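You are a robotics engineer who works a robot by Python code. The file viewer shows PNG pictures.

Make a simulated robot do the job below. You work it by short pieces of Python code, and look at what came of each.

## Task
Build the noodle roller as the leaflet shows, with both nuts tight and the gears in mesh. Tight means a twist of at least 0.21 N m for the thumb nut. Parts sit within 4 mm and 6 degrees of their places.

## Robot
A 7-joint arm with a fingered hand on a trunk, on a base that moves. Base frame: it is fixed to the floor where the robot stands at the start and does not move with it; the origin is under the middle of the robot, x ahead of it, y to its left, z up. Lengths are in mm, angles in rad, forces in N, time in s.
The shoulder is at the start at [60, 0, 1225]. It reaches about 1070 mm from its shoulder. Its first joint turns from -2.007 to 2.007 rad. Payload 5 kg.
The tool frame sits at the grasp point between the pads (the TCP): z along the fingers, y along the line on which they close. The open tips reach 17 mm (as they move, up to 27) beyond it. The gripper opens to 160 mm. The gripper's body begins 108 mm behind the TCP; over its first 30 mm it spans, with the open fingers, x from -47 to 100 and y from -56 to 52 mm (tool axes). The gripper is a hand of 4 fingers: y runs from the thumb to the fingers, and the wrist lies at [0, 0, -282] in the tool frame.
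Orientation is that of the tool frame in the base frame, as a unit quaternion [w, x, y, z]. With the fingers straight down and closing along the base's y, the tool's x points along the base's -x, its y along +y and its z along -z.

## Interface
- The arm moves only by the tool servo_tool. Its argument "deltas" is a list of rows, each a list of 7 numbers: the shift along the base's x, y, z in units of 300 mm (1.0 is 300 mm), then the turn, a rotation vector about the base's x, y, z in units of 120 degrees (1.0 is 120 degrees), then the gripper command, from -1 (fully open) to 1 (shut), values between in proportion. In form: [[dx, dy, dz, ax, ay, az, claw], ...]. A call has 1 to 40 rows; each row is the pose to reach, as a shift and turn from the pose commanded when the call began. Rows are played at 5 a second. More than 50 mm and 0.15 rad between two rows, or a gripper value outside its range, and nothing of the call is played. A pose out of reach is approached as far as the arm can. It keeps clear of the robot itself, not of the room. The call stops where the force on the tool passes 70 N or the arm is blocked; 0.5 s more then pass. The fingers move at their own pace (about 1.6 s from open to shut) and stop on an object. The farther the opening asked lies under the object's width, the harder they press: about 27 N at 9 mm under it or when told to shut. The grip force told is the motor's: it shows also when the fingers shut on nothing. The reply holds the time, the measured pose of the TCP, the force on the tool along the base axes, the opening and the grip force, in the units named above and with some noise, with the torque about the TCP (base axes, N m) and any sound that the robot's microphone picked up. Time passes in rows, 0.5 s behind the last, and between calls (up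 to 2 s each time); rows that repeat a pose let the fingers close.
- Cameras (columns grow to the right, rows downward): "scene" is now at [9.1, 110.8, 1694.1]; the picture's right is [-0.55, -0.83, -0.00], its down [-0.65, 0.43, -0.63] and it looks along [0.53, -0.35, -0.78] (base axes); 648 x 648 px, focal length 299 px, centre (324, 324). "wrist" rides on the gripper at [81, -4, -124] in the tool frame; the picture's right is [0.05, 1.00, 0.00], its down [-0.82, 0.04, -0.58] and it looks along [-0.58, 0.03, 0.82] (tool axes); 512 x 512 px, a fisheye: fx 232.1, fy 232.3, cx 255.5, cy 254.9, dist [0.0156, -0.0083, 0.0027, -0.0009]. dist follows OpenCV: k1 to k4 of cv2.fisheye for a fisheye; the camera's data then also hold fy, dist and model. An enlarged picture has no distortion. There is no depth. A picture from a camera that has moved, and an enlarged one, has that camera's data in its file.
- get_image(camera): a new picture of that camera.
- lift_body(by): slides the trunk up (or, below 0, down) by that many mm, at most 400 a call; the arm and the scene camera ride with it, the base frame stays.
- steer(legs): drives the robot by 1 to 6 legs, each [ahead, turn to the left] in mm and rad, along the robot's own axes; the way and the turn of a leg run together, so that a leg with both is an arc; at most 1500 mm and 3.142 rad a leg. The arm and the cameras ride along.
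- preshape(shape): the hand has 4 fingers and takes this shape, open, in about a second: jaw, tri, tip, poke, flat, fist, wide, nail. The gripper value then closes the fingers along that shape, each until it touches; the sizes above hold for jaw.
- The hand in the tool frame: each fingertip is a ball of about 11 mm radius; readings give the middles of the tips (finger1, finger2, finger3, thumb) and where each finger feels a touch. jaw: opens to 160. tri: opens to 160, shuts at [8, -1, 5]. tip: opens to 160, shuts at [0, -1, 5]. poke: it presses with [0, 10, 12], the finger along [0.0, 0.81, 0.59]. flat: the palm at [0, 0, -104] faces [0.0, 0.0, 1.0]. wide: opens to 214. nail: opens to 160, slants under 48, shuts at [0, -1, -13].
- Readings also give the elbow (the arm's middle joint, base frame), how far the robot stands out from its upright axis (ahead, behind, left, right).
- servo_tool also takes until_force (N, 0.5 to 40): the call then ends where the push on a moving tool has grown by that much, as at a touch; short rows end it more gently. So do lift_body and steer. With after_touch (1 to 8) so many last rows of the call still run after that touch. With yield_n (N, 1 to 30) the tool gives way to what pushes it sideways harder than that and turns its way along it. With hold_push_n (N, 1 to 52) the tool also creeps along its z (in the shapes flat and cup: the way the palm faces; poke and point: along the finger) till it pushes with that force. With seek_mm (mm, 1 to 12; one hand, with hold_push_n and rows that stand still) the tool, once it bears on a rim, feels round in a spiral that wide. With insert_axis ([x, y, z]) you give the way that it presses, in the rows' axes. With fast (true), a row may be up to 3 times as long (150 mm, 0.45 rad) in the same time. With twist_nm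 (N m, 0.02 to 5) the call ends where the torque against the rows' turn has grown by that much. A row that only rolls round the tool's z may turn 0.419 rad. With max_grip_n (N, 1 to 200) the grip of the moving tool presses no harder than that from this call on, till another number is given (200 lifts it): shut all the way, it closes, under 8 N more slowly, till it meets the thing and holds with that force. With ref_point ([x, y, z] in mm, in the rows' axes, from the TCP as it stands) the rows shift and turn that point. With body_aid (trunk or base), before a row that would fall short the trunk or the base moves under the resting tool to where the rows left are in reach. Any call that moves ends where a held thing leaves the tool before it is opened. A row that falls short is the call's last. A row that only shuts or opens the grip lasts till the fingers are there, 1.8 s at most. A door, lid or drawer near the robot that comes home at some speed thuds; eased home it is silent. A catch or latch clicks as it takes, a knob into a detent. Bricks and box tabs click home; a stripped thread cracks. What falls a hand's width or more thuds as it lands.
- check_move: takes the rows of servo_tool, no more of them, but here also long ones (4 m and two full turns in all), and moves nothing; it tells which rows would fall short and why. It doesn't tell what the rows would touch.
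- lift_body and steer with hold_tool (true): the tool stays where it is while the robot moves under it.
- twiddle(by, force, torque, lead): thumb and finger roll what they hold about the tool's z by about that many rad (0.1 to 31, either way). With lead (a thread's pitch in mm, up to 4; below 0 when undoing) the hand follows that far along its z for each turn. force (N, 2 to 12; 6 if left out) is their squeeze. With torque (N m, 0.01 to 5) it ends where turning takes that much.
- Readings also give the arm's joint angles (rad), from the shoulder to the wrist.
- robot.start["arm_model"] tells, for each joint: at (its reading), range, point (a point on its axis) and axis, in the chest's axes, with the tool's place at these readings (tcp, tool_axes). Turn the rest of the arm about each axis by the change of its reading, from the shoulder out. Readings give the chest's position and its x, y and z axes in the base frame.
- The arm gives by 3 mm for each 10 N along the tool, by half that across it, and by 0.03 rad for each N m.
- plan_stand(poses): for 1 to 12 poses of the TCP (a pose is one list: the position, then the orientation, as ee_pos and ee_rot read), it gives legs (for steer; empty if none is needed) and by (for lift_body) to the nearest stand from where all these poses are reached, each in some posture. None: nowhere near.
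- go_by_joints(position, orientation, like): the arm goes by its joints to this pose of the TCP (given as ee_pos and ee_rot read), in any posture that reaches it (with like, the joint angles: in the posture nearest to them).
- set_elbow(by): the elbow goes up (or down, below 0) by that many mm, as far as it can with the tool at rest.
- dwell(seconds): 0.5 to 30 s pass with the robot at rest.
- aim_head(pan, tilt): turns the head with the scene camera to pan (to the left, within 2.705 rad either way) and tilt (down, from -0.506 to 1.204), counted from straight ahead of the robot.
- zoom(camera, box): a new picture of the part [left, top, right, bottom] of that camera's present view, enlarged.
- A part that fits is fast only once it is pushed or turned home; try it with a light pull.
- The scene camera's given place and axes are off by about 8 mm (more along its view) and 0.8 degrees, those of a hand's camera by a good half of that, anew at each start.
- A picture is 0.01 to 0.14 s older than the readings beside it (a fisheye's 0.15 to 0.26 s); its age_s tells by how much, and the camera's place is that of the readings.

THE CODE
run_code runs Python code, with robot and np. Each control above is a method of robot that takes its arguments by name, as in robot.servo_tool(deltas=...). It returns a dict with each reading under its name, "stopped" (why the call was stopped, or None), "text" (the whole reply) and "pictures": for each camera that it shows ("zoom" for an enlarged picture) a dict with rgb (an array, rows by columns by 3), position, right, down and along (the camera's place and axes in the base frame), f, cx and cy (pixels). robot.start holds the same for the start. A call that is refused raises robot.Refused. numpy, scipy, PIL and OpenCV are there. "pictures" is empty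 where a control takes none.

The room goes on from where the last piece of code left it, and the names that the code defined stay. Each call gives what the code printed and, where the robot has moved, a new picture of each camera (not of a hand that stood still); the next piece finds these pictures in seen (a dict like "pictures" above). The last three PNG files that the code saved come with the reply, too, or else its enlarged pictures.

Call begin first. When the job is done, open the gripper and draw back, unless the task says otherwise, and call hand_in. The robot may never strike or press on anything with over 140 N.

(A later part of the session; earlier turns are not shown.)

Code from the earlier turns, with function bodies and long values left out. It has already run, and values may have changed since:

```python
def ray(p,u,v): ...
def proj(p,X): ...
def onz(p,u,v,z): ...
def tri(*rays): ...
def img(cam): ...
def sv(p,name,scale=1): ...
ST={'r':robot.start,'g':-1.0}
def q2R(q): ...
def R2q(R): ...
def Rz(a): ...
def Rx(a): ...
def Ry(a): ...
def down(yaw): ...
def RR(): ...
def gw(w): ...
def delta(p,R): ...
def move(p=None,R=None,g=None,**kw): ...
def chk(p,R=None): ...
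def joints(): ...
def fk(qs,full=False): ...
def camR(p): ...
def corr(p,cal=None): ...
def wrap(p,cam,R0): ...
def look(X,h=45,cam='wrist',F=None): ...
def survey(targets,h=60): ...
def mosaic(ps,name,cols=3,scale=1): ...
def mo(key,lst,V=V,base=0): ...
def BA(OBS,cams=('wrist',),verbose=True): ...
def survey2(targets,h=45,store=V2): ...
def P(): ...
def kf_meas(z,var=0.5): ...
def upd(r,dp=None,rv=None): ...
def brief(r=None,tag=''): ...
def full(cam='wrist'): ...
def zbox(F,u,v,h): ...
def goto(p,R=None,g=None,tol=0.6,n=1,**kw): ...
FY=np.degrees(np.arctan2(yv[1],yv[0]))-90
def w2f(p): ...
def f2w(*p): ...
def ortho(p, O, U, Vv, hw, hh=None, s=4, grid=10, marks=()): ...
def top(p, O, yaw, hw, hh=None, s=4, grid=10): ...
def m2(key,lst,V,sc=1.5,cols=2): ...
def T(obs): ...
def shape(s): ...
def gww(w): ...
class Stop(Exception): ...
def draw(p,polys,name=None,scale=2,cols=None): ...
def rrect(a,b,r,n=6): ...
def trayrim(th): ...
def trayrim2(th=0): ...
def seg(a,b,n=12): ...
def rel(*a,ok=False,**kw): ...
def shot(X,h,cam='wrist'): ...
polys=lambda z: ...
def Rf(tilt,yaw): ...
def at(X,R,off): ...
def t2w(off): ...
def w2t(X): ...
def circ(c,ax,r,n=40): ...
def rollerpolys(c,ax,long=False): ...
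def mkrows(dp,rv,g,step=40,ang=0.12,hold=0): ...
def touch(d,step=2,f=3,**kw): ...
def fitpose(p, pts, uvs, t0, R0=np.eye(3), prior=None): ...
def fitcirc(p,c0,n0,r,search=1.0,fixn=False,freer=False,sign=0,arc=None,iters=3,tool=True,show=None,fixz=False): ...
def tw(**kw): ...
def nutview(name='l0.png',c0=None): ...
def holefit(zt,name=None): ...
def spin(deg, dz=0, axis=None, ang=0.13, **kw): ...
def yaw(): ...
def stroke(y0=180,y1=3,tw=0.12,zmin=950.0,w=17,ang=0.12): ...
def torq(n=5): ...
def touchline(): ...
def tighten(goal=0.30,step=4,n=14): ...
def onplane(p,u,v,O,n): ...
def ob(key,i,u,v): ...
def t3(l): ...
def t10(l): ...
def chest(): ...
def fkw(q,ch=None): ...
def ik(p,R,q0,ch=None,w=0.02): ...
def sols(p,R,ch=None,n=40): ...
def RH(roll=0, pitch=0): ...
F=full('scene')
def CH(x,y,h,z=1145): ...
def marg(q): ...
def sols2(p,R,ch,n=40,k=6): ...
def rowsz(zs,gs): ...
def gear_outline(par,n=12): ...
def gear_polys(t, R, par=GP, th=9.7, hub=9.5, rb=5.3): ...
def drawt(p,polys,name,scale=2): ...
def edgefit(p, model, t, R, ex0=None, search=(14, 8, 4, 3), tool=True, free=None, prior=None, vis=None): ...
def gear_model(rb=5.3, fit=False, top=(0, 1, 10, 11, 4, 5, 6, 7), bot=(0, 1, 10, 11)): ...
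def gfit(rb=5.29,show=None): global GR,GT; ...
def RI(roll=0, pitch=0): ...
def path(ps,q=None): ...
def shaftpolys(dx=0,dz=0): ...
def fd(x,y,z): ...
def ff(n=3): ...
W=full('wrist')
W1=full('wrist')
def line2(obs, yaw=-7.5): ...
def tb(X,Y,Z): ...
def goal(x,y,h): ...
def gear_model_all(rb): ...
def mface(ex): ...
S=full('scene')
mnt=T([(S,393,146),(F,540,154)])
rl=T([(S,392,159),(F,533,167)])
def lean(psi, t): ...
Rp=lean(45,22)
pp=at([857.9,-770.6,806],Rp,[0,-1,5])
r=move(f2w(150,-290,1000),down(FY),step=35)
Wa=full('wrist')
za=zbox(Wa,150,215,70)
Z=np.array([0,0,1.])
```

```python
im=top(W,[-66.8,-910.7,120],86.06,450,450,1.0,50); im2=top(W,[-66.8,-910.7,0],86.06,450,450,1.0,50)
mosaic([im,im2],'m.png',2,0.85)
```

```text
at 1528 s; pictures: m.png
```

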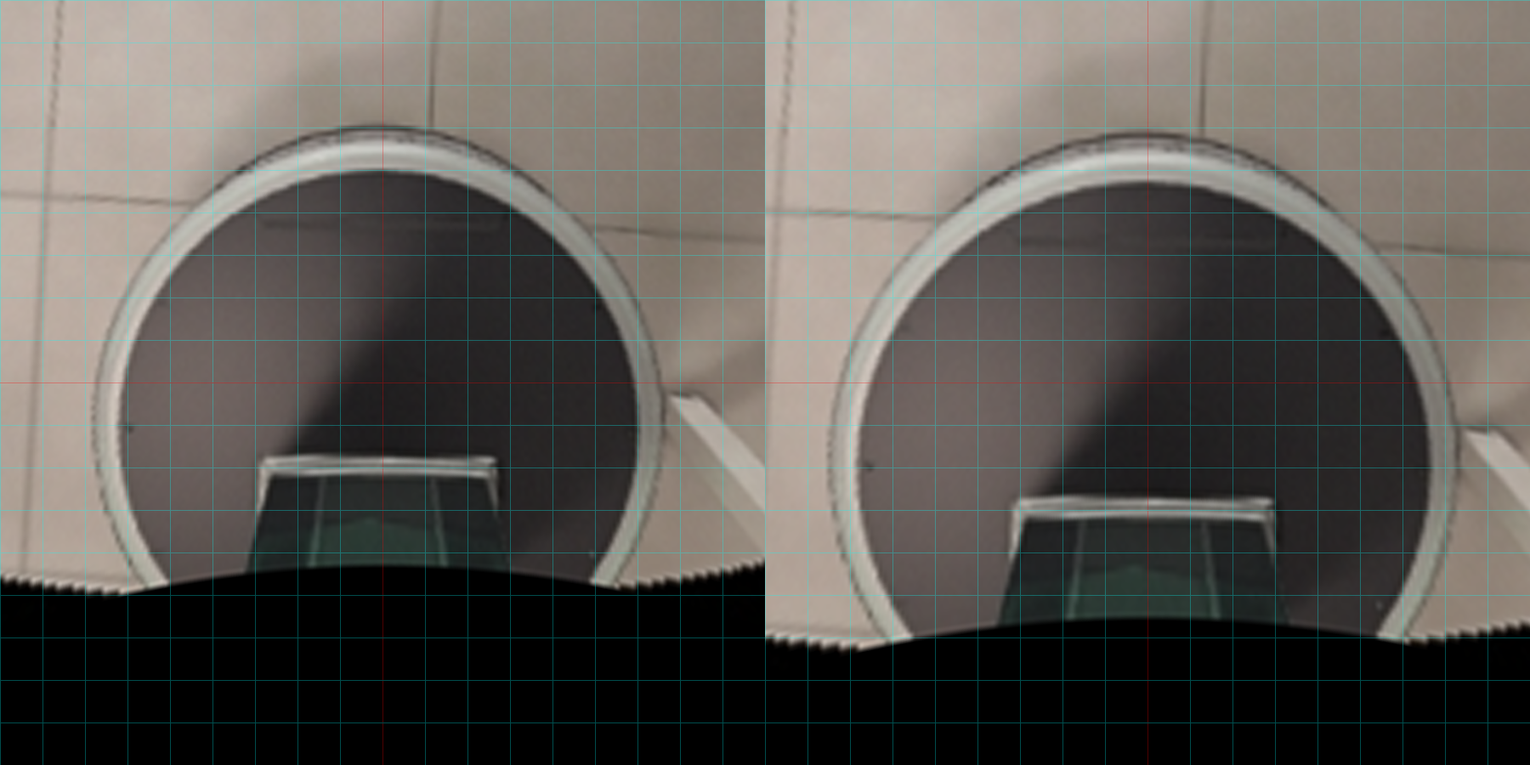

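```python
r=move((420,-945,1080),down(FY),step=45); joints()
r=robot.steer(legs=[[-50,0]]); upd(r)
goal(5,-785,-0.12)
```

```text
t 1530.1 p [ 419.7 -945.1 1080.3] q [-0.002, 0.064, 0.998, -0.002] F [1.1, -0.1, 0.1] T [-0.01, -0.01, -0.01] w 26.6 gf 0.2 | stop: None | 
J [0.333, 0.061, 0.358, 2.047, -0.368, 1.222, -1.836] elbow [62.9, -923.7, 1527.7] trunk [-754.0, 236.0] xy [-58.7, -899.9, -0.093] out [537.0, 302.0, 345.0, 345.0]
[  14.8   -774.5      0.812] []
 t 1538.2 p [ 490.6 -813.7 1078.3] q [-0.003, 0.059, 0.998, -0.003] F [0.3, -0.1, 0.1] T [-0.01, 0.02, -0.01] w 26.5 gf 0.0 | stop: None | 
J [0.332, 0.066, 0.358, 2.046, -0.368, 1.222, -1.836] elbow [137.0, -797.9, 1526.5] trunk [-753.0, 237.0] xy [12.0, -779.2, -0.082] out [539.0, 302.0, 345.0, 345.0]
at 1538 s; pictures: scene, wrist
```

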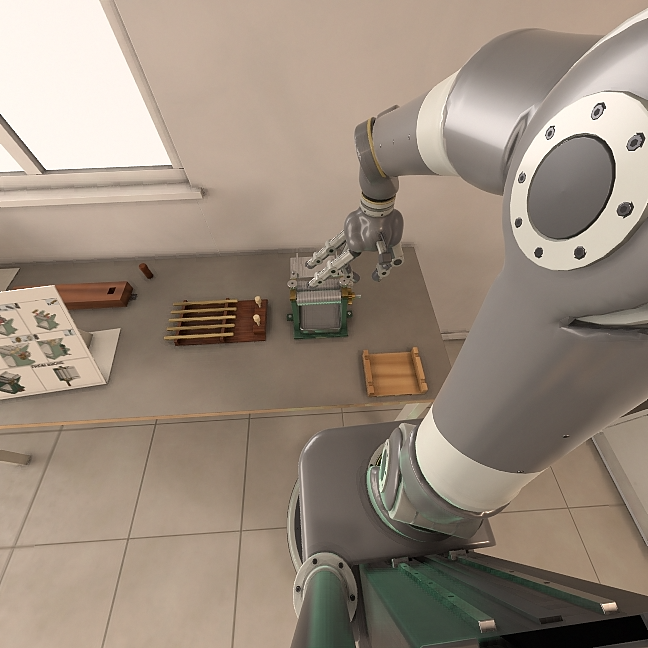

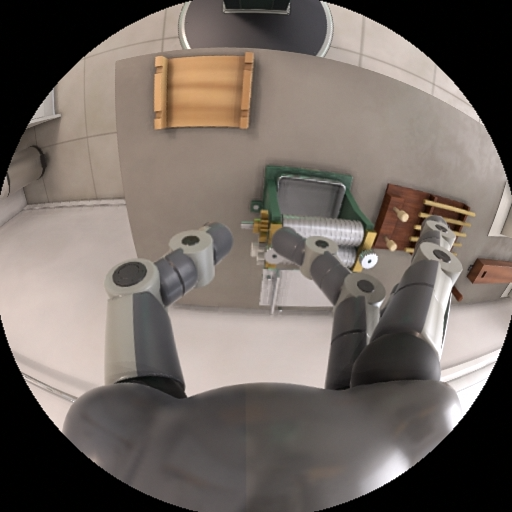

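```python
shape('jaw')
Rd=down(FY+8)
r=move(f2w(120,-220,1040),Rd,step=40,q=True)
r=move(f2w(208,-200,900),Rd,step=30); joints()
r=move(f2w(209,-111,860),Rd,step=15,until_force=4); joints()
upd(robot.dwell(seconds=0.5)); Wb=full('wrist')
p=look([800,-790,795],60,'wrist',Wb)
tips=[t2w(t) for t in ST['r']['fingertips'][:3]]; print([w2f(t).round(0) for t in tips])
draw(p,[circ(np.array([t[0],t[1],795]),Z,11) for t in tips]+[circ(np.array([787.3,-797,800.5]),Z,12)],'g.png',2)
S=full('scene'); z=look(f2w(170,-90,900),45,'scene',S); sv(z,'z.png',1.3)
```

```text
t 1543.8 p [ 780.  -946.9  898.8] q [0.001, -0.003, 1.0, 0.001] F [0.2, 0.4, -1.0] T [0.03, -0.01, 0.0] w 159.4 gf 0.1 | stop: None | 
J [0.257, 1.042, 0.239, 0.969, -0.607, 1.36, -2.086] elbow [405.8, -891.7, 1305.7] trunk [-753.0, 237.0] xy [12.0, -779.2, -0.082] out [839.0, 302.0, 345.0, 345.0]
 t 1548.2 p [ 793.4 -858.4  860.2] q [-0.002, -0.005, 1.0, -0.002] F [-0.4, 0.2, -1.5] T [-0.01, -0.02, 0.01] w 159.4 gf 0.1 | stop: None | 
J [0.131, 1.096, 0.237, 0.969, -0.606, 1.304, -1.939] elbow [427.9, -849.3, 1284.3] trunk [-753.0, 237.0] xy [12.0, -779.2, -0.082] out [843.0, 302.0, 345.0, 345.0]
[array([166., -27., 853.]), array([196., -24., 852.]), array([226., -19., 854.])]
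at 1549 s; pictures: scene, wrist, g.png, z.png
```

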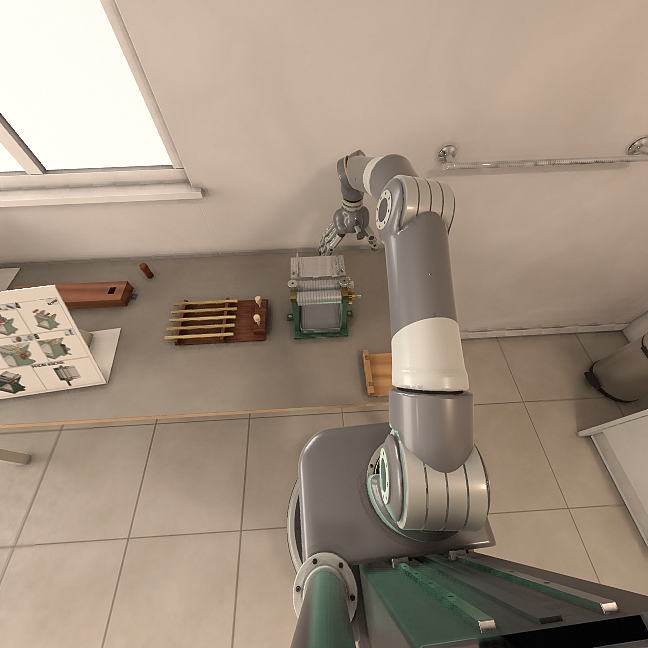

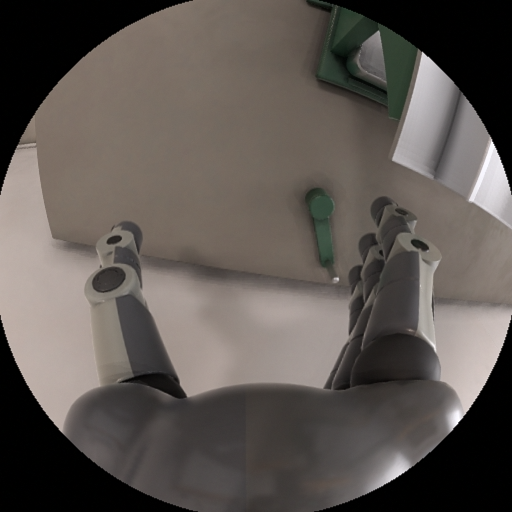

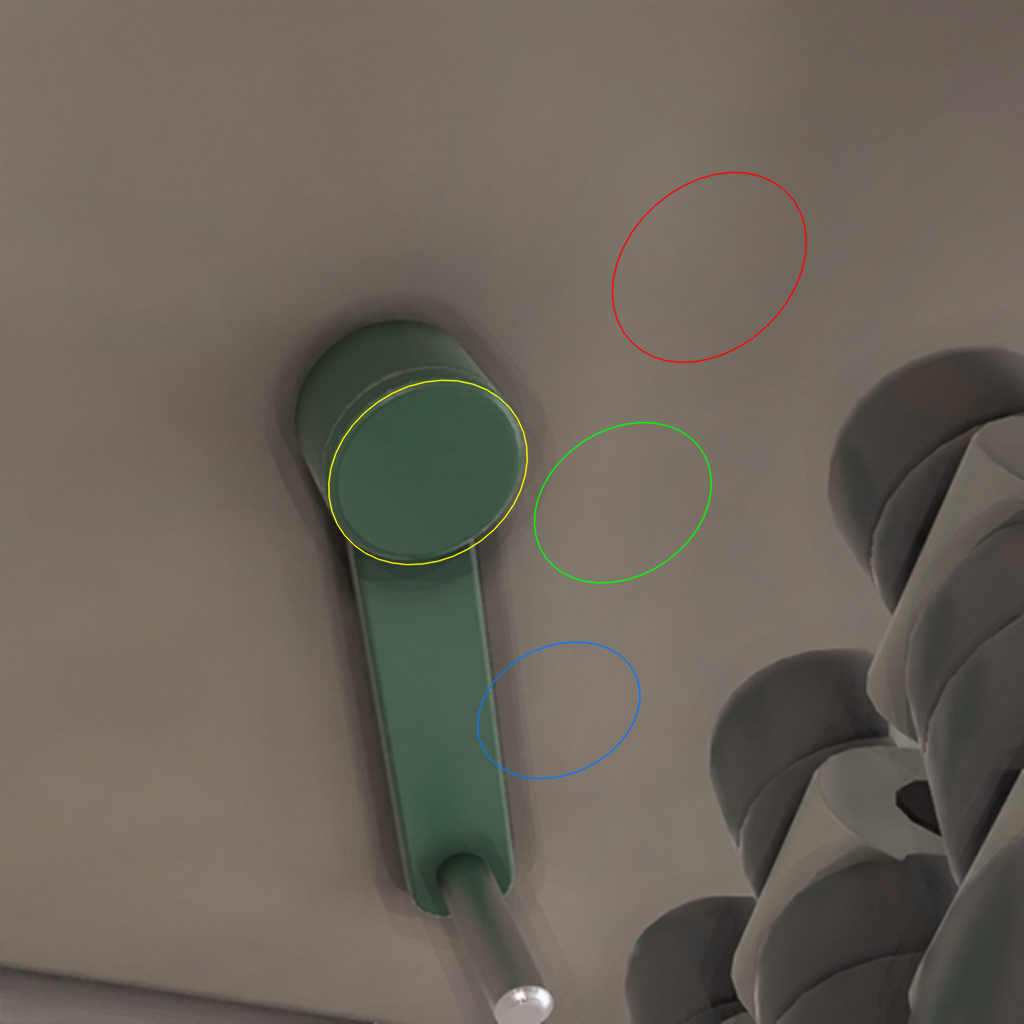

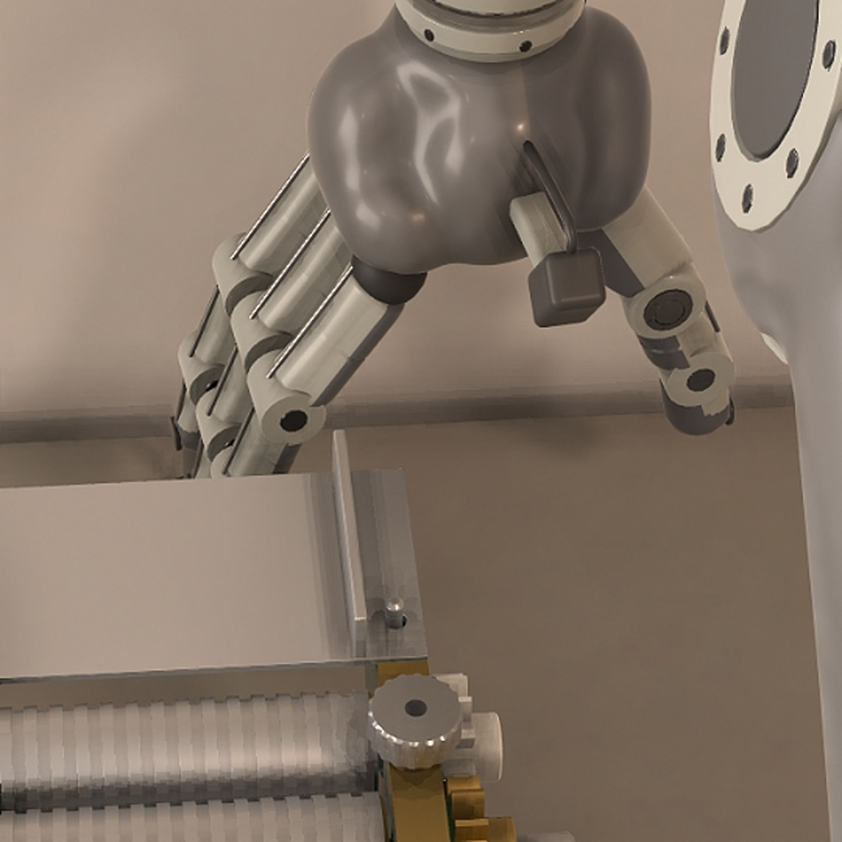

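```python
r=rel(fd(1,3,0),q=True)
r=touch((0,0,800-P()[2]),step=5,f=3); print(touchline())
if not r['stopped']:
    r=touch(fd(0,-40,0),step=3,f=5); print(touchline())
upd(robot.dwell(seconds=0.5)); p=look(t2w([-15,60,10]),70); sv(p,'a.png',1.7)
```

```text
t 1552.2 p [ 794.5 -856.1  800.3] q [-0.002, -0.005, 1.0, -0.002] F [-0.2, 0.0, -0.4] T [0.03, -0.05, -0.02] w 159.4 gf 0.0 | stop: None | 
[]
 t 1555.5 p [ 789.4 -895.1  801. ] q [-0.002, -0.007, 1.0, 0.001] F [0.3, 1.2, 1.1] T [0.08, -0.07, -0.03] w 159.0 gf 0.0 | stop: None | touch: [-, -, [-31.8, 85.2, 14.5], -]
['touch: [-, -, [-31.8, 85.2, 14.5], -]']
at 1556 s; pictures: scene, wrist, a.png
```

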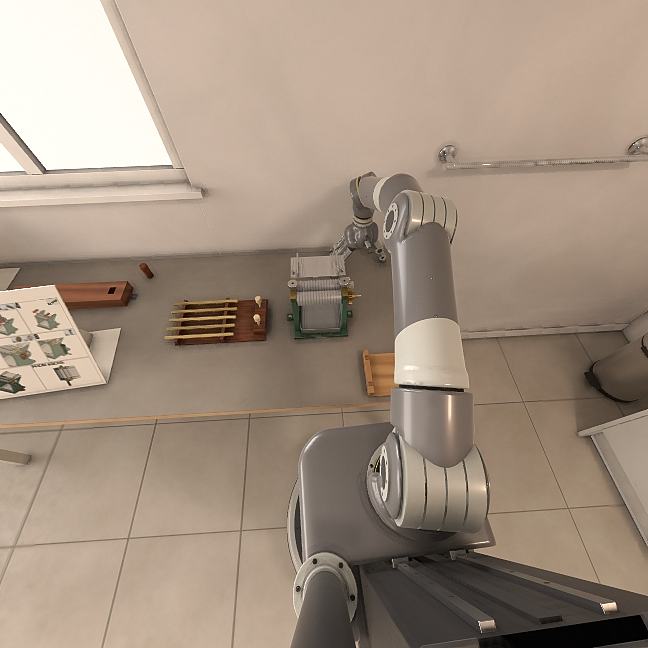

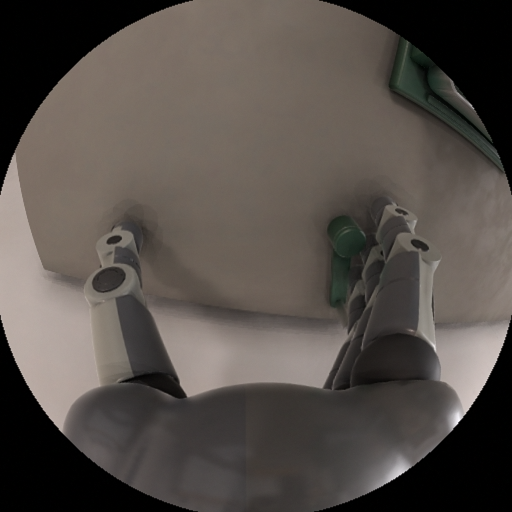

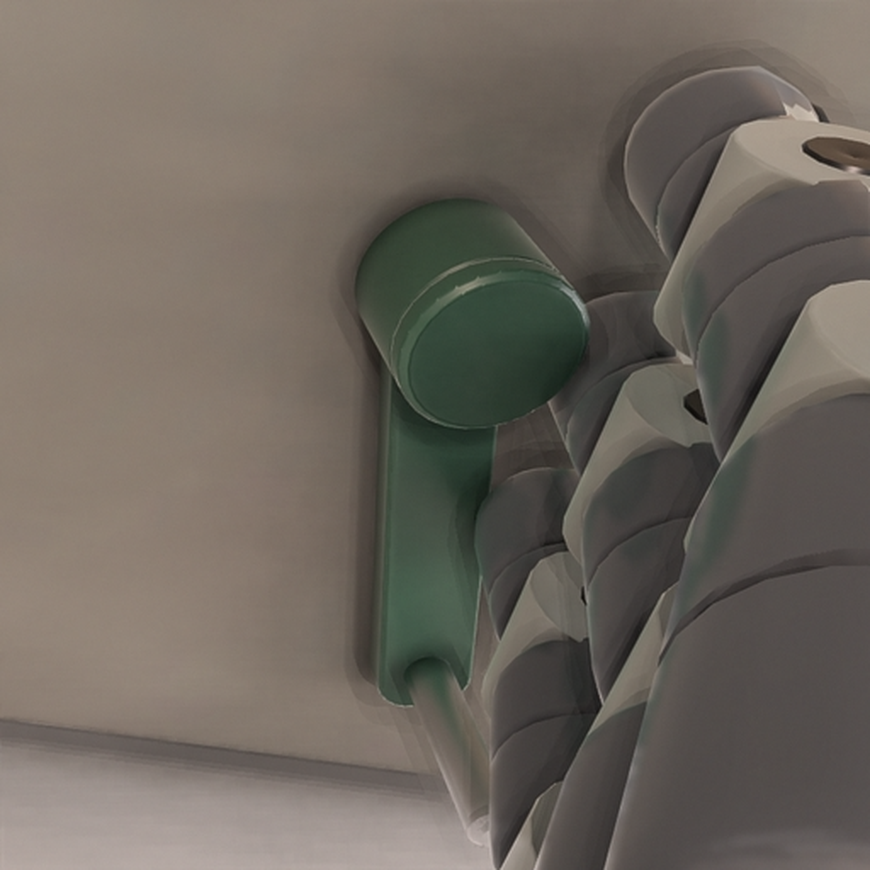

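```python
r=touch(fd(0,-65,0),step=5,f=6); print(touchline())
psi=8.0
for i in range(4):
    c2=t2w([0,91,6]); d=Rz(FY+psi-7.5)@np.array([0,-34.0,0]); psi-=15
    Rn=down(FY+psi); pn=c2+d-Rn@[0,91,6]; pn[2]=800.3
    dp,rv=delta(pn,Rn); r=touch(dp,step=6,f=6,rv=rv,ang=0.04,q=True); print(psi,w2f(t2w([0,91,6])).round(0),r['ft_force'],touchline())
    if r['stopped']: break
upd(robot.dwell(seconds=0.5)); p=look(t2w([-15,60,10]),70); sv(p,'a.png',1.5); joints()
```

```text
t 1559.0 p [ 781.4 -959.7  801.4] q [-0.002, -0.007, 1.0, 0.001] F [0.2, 0.4, 1.0] T [0.14, 0.01, 0.0] w 159.1 gf 0.1 | stop: None | touch: [-, [0.8, 79.7, 1.8], [-31.6, 85.2, 14.1], -]
['touch: [-, [0.8, 79.7, 1.8], [-31.6, 85.2, 14.1], -]']
-7.0 [ 198. -158.  794.] [-0.7, 1.8, 1.9] ['touch: [-, -, [-31.9, 87.5, 13.8], -]']
-22.0 [ 190. -190.  794.] [1.7, 1.3, 2.3] ['touch: [-, -, [-33.1, 84.1, 13.2], -]']
-37.0 [ 170. -218.  792.] [1.3, 0.8, 0.7] ['touch: [-, -, [-33.9, 81.1, 11.2], -]']
-52.0 [ 148. -243.  795.] [0.4, 1.3, 0.5] ['touch: [-, -, [-33.5, 84.5, 14.0], -]']
J [0.358, 0.902, 0.049, 1.522, -0.279, 0.84, -1.115] elbow [369.8, -922.8, 1354.1] trunk [-753.0, 237.0] xy [12.0, -779.2, -0.082] out [750.0, 302.0, 345.0, 345.0]
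at 1568 s; pictures: scene, wrist, a.png
```

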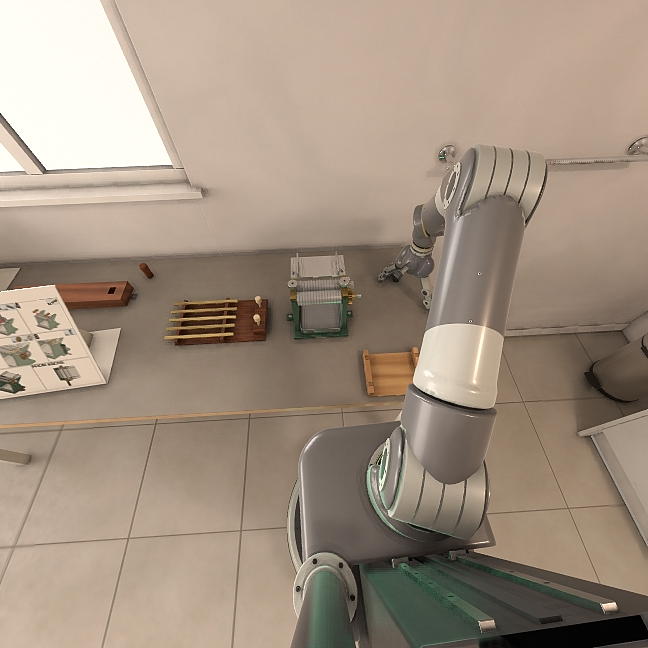

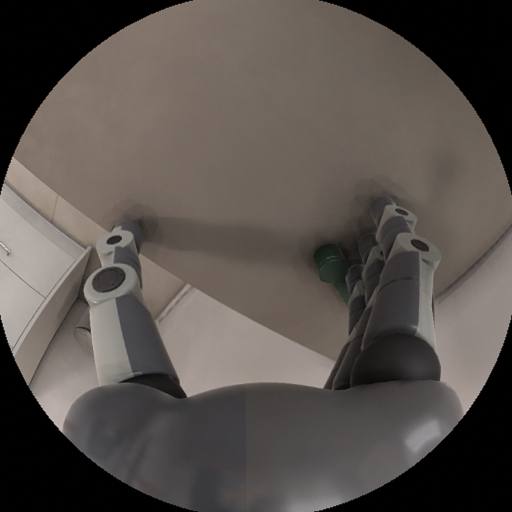

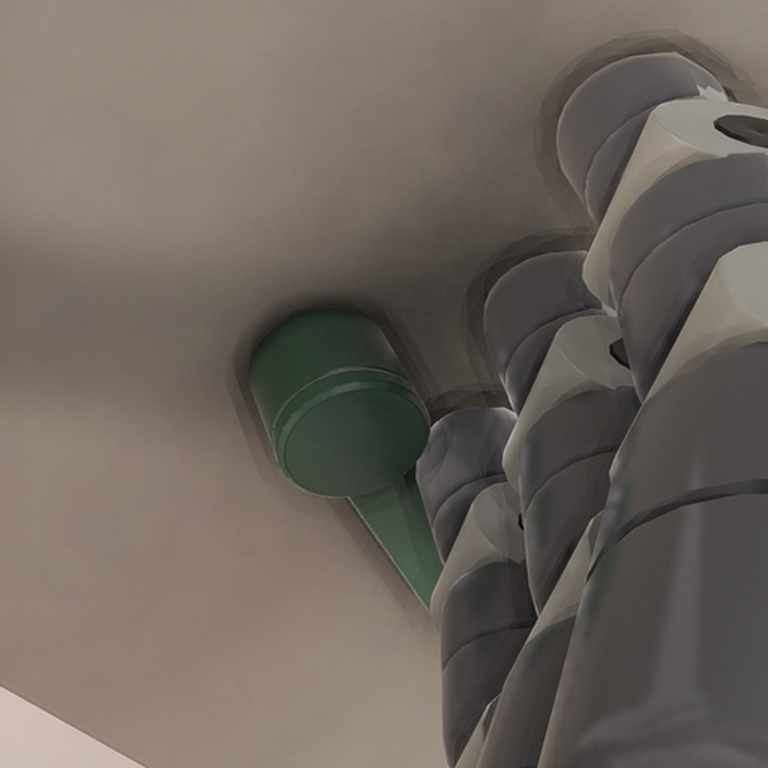

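```python
r=touch(RR()@[3,4,-3],step=2,f=4)
r=touch((0,0,60),step=8,f=4)
r=move(f2w(150,-275,880),down(FY+10),step=25); joints()
pD=shot(f2w(170,-270,790),80)
im=top(pD,f2w(170,-270,787),FY,80,80,5,10); sv(im,'top.png')
```

```text
t 1569.4 p [  639.1 -1022.6   803.5] q [-0.002, 0.497, 0.868, -0.001] F [0.4, 0.2, 0.5] T [0.0, 0.01, -0.03] w 159.1 gf 0.0 | stop: None | 
 t 1572.2 p [  639.1 -1022.8   863.6] q [-0.001, 0.497, 0.868, -0.001] F [-0.5, -0.2, -1.1] T [0.0, 0.02, 0.0] w 159.1 gf 0.0 | stop: None | 
 t 1575.4 p [  714.4 -1012.3   879.9] q [-0.001, -0.019, 1.0, -0.003] F [0.9, 0.0, -0.4] T [-0.01, 0.0, 0.03] w 159.1 gf 0.1 | stop: None | 
J [0.415, 0.937, 0.271, 1.232, -0.583, 1.176, -2.126] elbow [374.1, -933.8, 1346.4] trunk [-753.0, 237.0] xy [12.0, -779.2, -0.082] out [780.0, 302.0, 345.0, 345.0]
at 1576 s; pictures: scene, wrist, top.png
```

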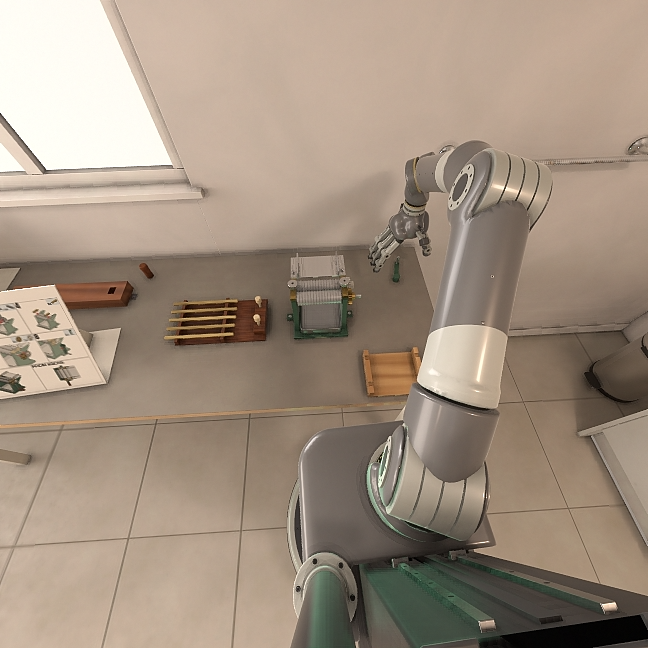

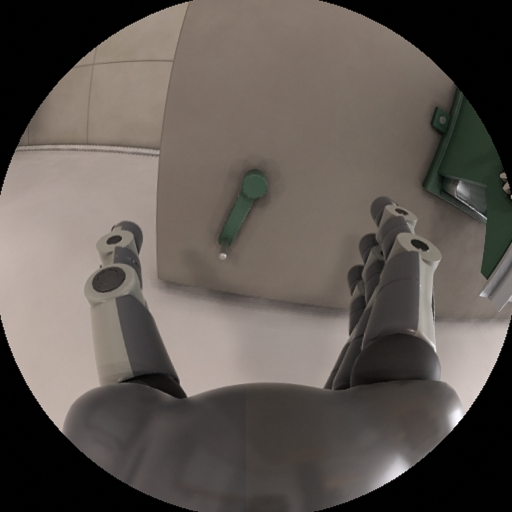

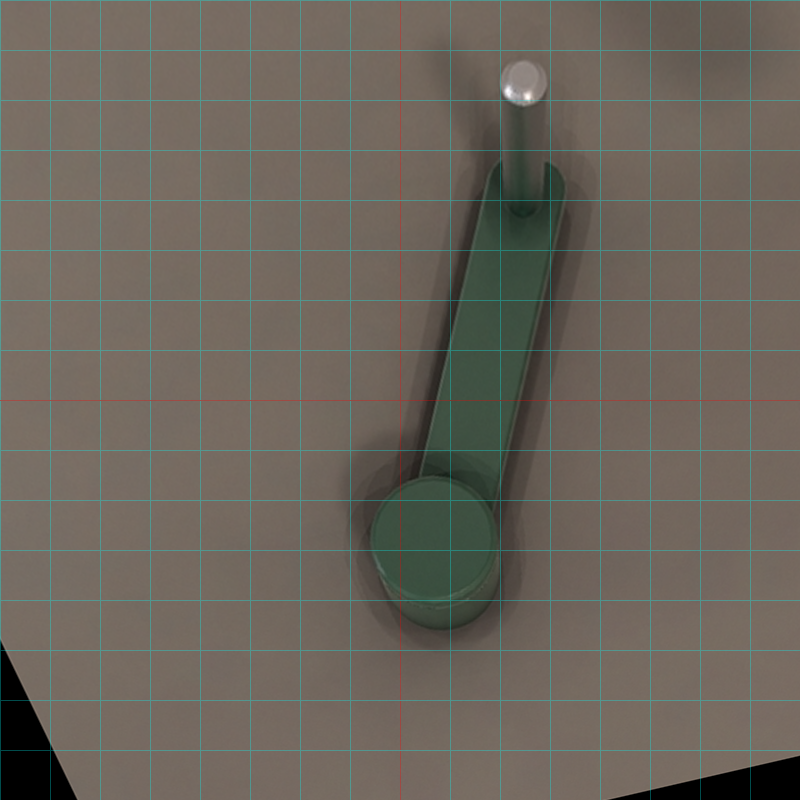

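```python
shape('nail'); r=rel(g=gw(38),hold=3,q=True); print(r['fingertips'])
r=upd(robot.set_elbow(by=-50)); joints()
CA=-13.0; HB=f2w(137.5,-278,780)
Rk=down(FY+CA+75)
chk(HB+[0,0,60],Rk)
r=move(at(HB+[0,0,60],Rk,[0,-1,0]),Rk,step=20,ang=0.1); joints()
pE=shot(HB+fd(30,-7,10),75); sv(pE,'a.png',2)
im=top(pE,HB+fd(35,-8,6.5),FY+CA,30,60,7,10); sv(im,'top.png')
```

```text
[[29.8, 124.9, -15.3], [-0.1, 30.1, -12.1], [-29.4, 123.6, -13.8], [-0.7, -32.1, -14.1]]
J [0.721, 1.107, 0.869, 1.232, -1.232, 1.375, -1.899] elbow [342.2, -1016.7, 1293.1] trunk [-753.0, 237.0] xy [12.0, -779.2, -0.082] out [773.0, 302.0, 345.0, 345.0]
chk every row is in reach
fingertips at the last pose, as now bent (base frame): [[581.0, -964.0, 856.0], [676.0, -994.0, 853.0], [617.0, -915.0, 855.0], [727.0, -1030.0, 854.0]]
 t 1584.8 p [  700.5 -1011.4   840.7] q [0.002, -0.459, 0.889, 0.002] F [-0.1, 0.8, -0.7] T [-0.02, 0.0, 0.02] w 38.9 gf 0.1 | stop: None | 
J [0.768, 1.164, 0.911, 1.297, -1.3, 1.321, -2.742] elbow [337.1, -1035.9, 1273.1] trunk [-753.0, 237.0] xy [12.0, -779.2, -0.082] out [794.0, 302.0, 345.0, 345.0]
at 1585 s; pictures: scene, wrist, a.png, top.png
```

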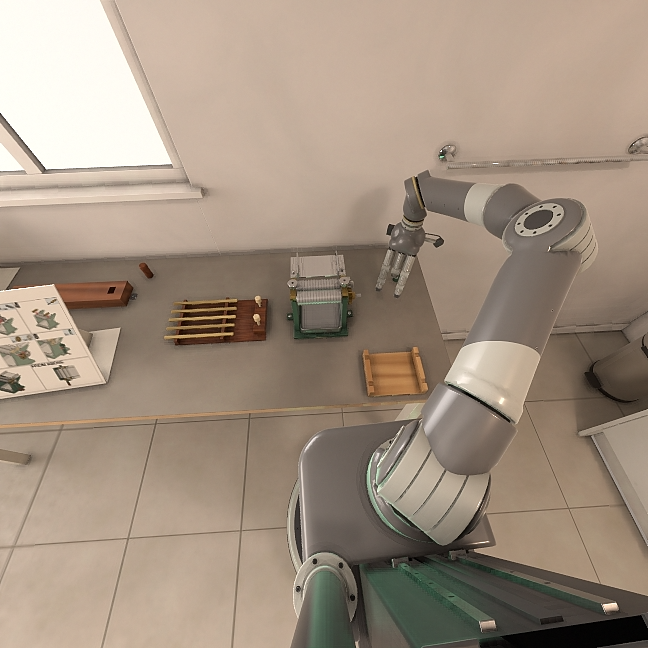

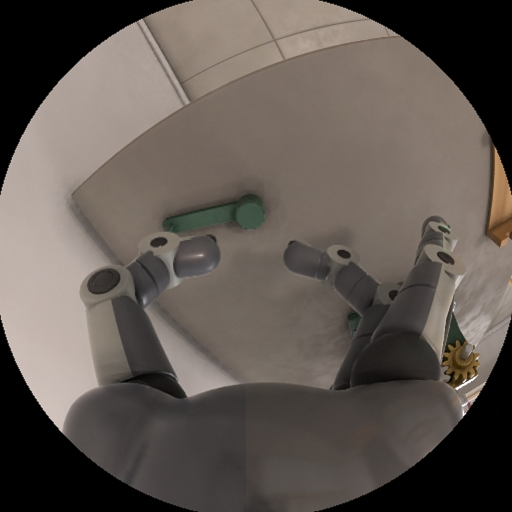

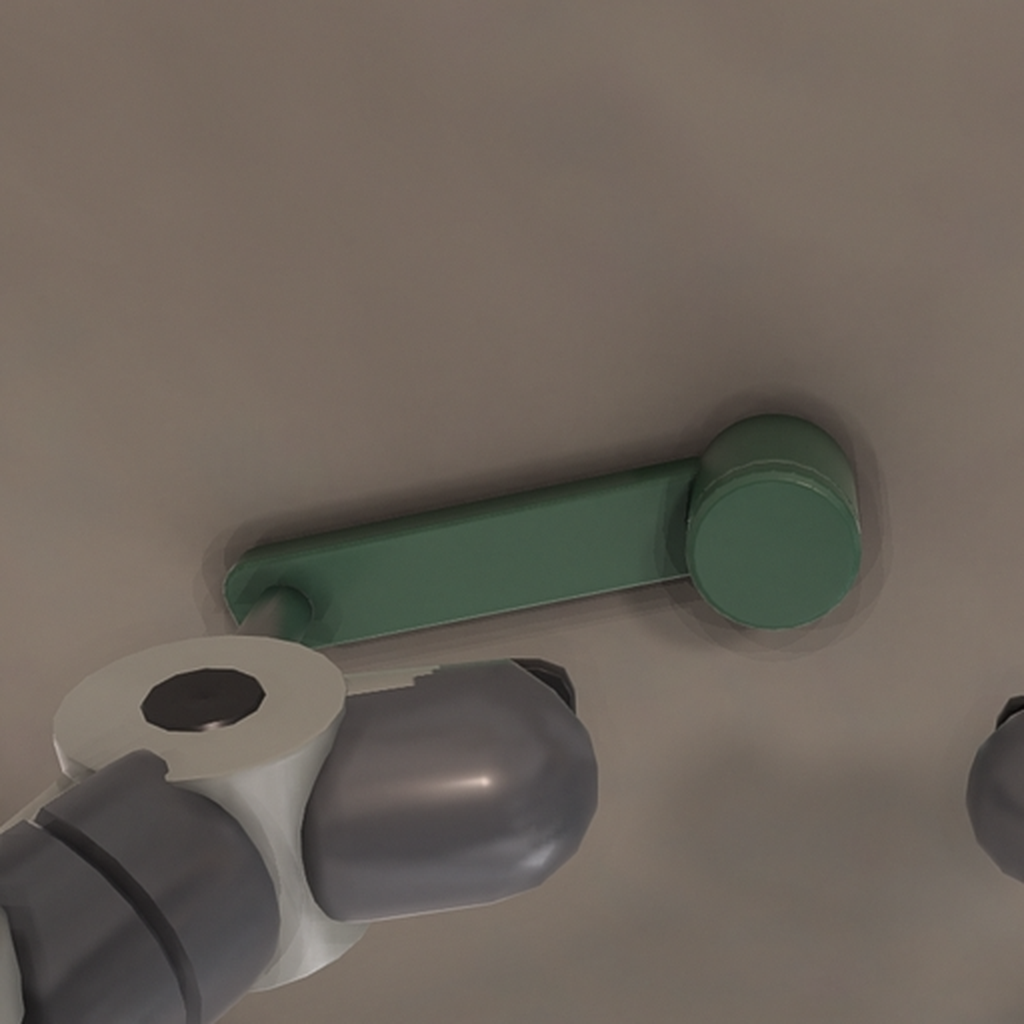

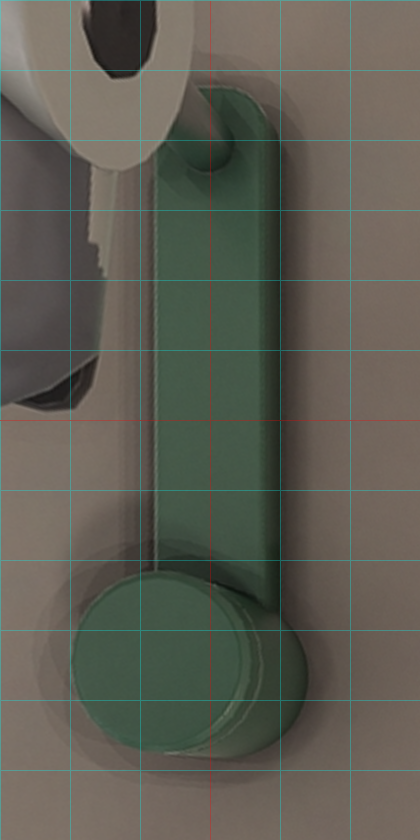

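```python
def crank_model(camo,parts=('top','bot','sil','arm')):
    # own frame: origin at the mouth, z away from the closed end (as the tool's z), arm along -y
    def m(ex):
        X=[];Tn=[]; ph=np.arctan2(camo[1],camo[0]); al=np.arccos(12/np.hypot(*camo[:2]))
        if 'top' in parts:
            for a in ph+np.radians(np.arange(115,246,5.)):
                X.append([CD['rt']*np.cos(a),CD['rt']*np.sin(a),-CD['h']]);Tn.append([-np.sin(a),np.cos(a),0])
        if 'bot' in parts:
            for a in ph+np.radians(np.arange(-35,56,4.)):
                X.append([12*np.cos(a),12*np.sin(a),-0.5]);Tn.append([-np.sin(a),np.cos(a),0])
        if 'arm' in parts:
            for y in np.arange(-16,-68,-3.):
                X.append([8,y,-0.5]);Tn.append([0,1,0])
        return np.array(X,float),np.array(Tn,float)
    return m
CD={'h':21.0,'rt':11.3}
def crank_polys(t,R):
    f=lambda X:(R@np.array(X,float).T).T+t; z=np.array([0,0,1.])
    arm=[[8,-9,-6],[8,-77,-6],[4,-82,-6],[-4,-82,-6],[-8,-77,-6],[-8,-9,-6]]
    return [f(circ(np.array([0,0,-CD['h']]),z,11.3)),f(circ(np.array([0,0,-17.5]),z,12)),f(circ(np.zeros(3),z,12)),f(arm),f([[8,-9,0],[8,-77,0]]),f(circ(np.array([0,-75,-38.]),z,4))]
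CRr=Rz(-15)
r=rel(g=gw(33),hold=3,q=True); print(r['grip_width'],r['fingertips'])
HB=HB+fd(0.1,0.5,0)
r=goto(at(HB+[0,0,22],Rk,[0,-1.2,0]),Rk,step=8,n=0,until_force=3)
p=shot(t2w([0,-5,5]),60)
drawt(p,crank_polys(w2t(HB),CRr),'g.png',2); print(w2t(HB))
```

```text
33.5 [[29.8, 122.1, -12.0], [-0.1, 27.3, -11.8], [-29.4, 123.6, -13.8], [0.0, -29.6, -14.1]]
 t 1588.6 p [  699.8 -1012.4   801.3] q [-0.001, -0.456, 0.89, -0.001] F [-0.3, 0.7, -0.2] T [0.01, 0.06, 0.01] w 33.4 gf 0.1 | stop: None | 
[-0.579 -1.512 21.535]
at 1589 s; pictures: scene, wrist, g.png
```

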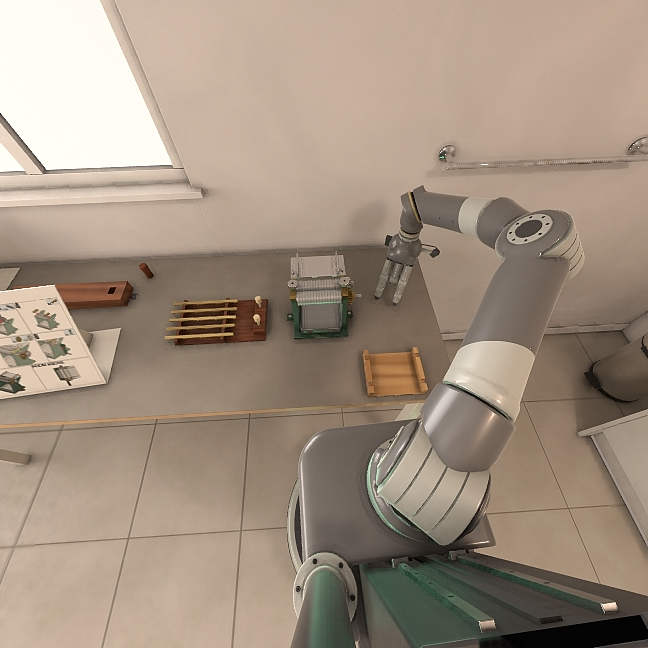

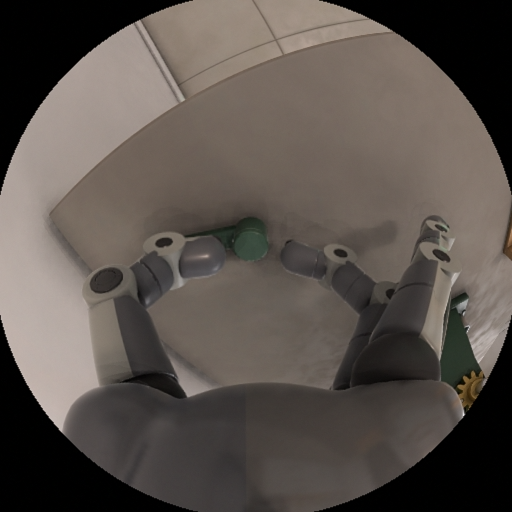

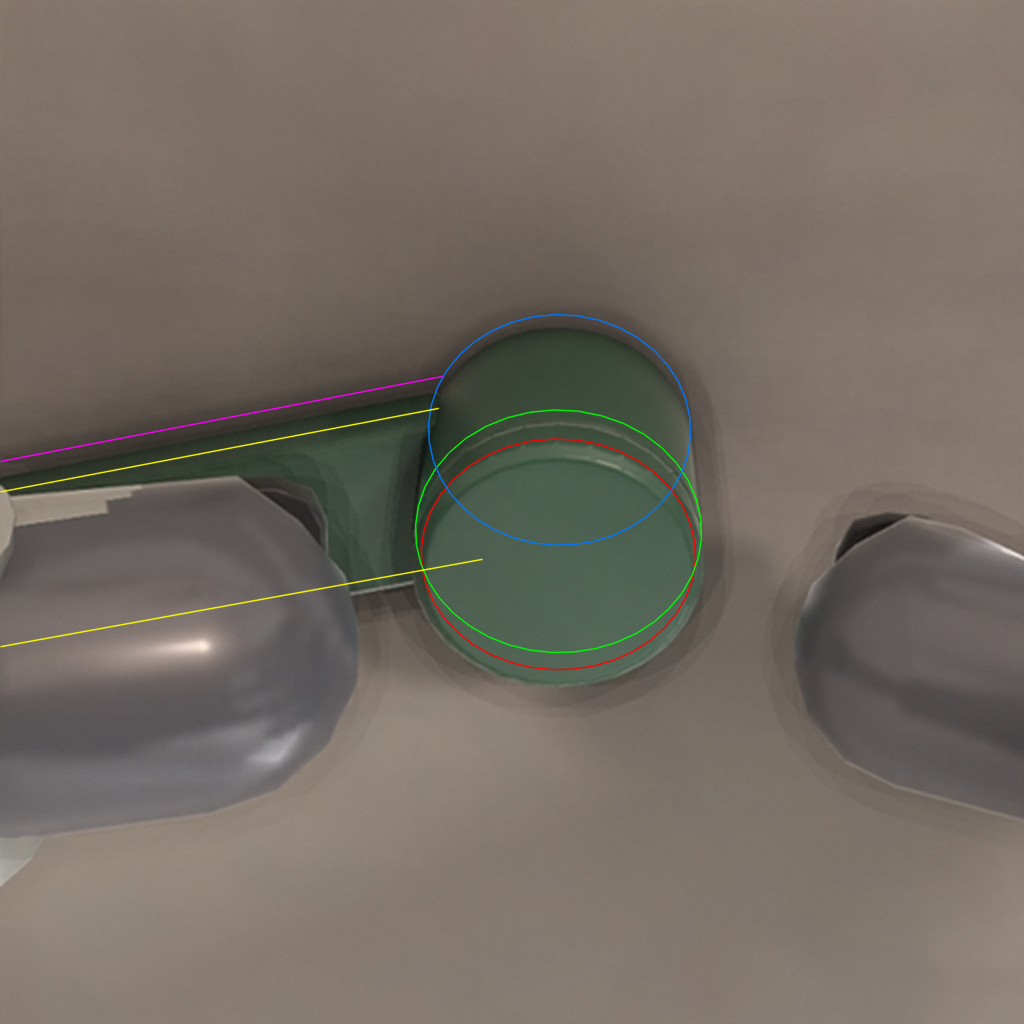

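```python
CAMT=corr(p)['tR'].T@(corr(p)['position']-corr(p)['tp']); print(CAMT)
def cfit(p,t,R,prior=None,parts=('top','bot','arm'),search=(12,6,3,2)):
    camo=R.T@(CAMT-t)
    return edgefit(p,crank_model(camo,parts),t,R,prior=prior,search=search)[:2]
CT,CRr2=cfit(p,w2t(HB)+[-1.6,0,0],CRr,prior=[5,5,0.02,0.001,0.001,0.002],parts=('top','bot'))
drawt(p,crank_polys(CT,CRr2),'g.png',2)
r=touch(RR()@[CT[0],CT[1]+1.2,10],step=3,f=3,hold=1)
r=touch((0,0,-10),step=1,f=2)
p=shot(t2w([0,-5,-8]),60); print(ST['r']['fingertips'],touchline())
CT,CRr2=cfit(p,np.array([0,-1.2,P()[2]-780]),CRr,prior=[5,5,0.02,0.001,0.001,0.002],parts=('top','bot'))
drawt(p,crank_polys(CT,CRr2),'h.png',2)
```

```text
[  83.249   -4.668 -129.109]
t [-2.12 -0.92 21.53] axis [0. 0. 1.] ex [] med 0.45
 t 1590.3 p [  700.8 -1010.4   791.1] q [-0.001, -0.456, 0.89, -0.001] F [-0.3, 0.3, 0.3] T [-0.03, 0.02, 0.01] w 33.4 gf 0.0 | stop: None | 
 t 1592.7 p [  702.3 -1009.9   785.9] q [0.0, -0.456, 0.89, -0.002] F [-1.4, 0.6, 1.0] T [-0.02, -0.05, -0.01] w 33.4 gf 0.0 | stop: stopped in row 9: the force on the tool changed by as much as was asked; the commanded pose now lies on the row's line, as far along as the tool got | touch: [-, -, -, [-0.1, -29.5, -2.3]] ; stopped in row 9: the force on the tool changed by as much as was asked; the commanded pose now lies on the row's line, as far along as the tool got
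[[29.6, 124.4, -15.4], [-0.3, 28.2, -10.7], [-29.4, 123.6, -13.8], [0.0, -29.6, -14.1]] ['touch: [-, -, -, [0.2, -28.4, -1.8]]']
t [ 1.53 -1.64  6.03] axis [0. 0. 1.] ex [] med 0.68
at 1593 s; pictures: scene, wrist, g.png, h.png
```

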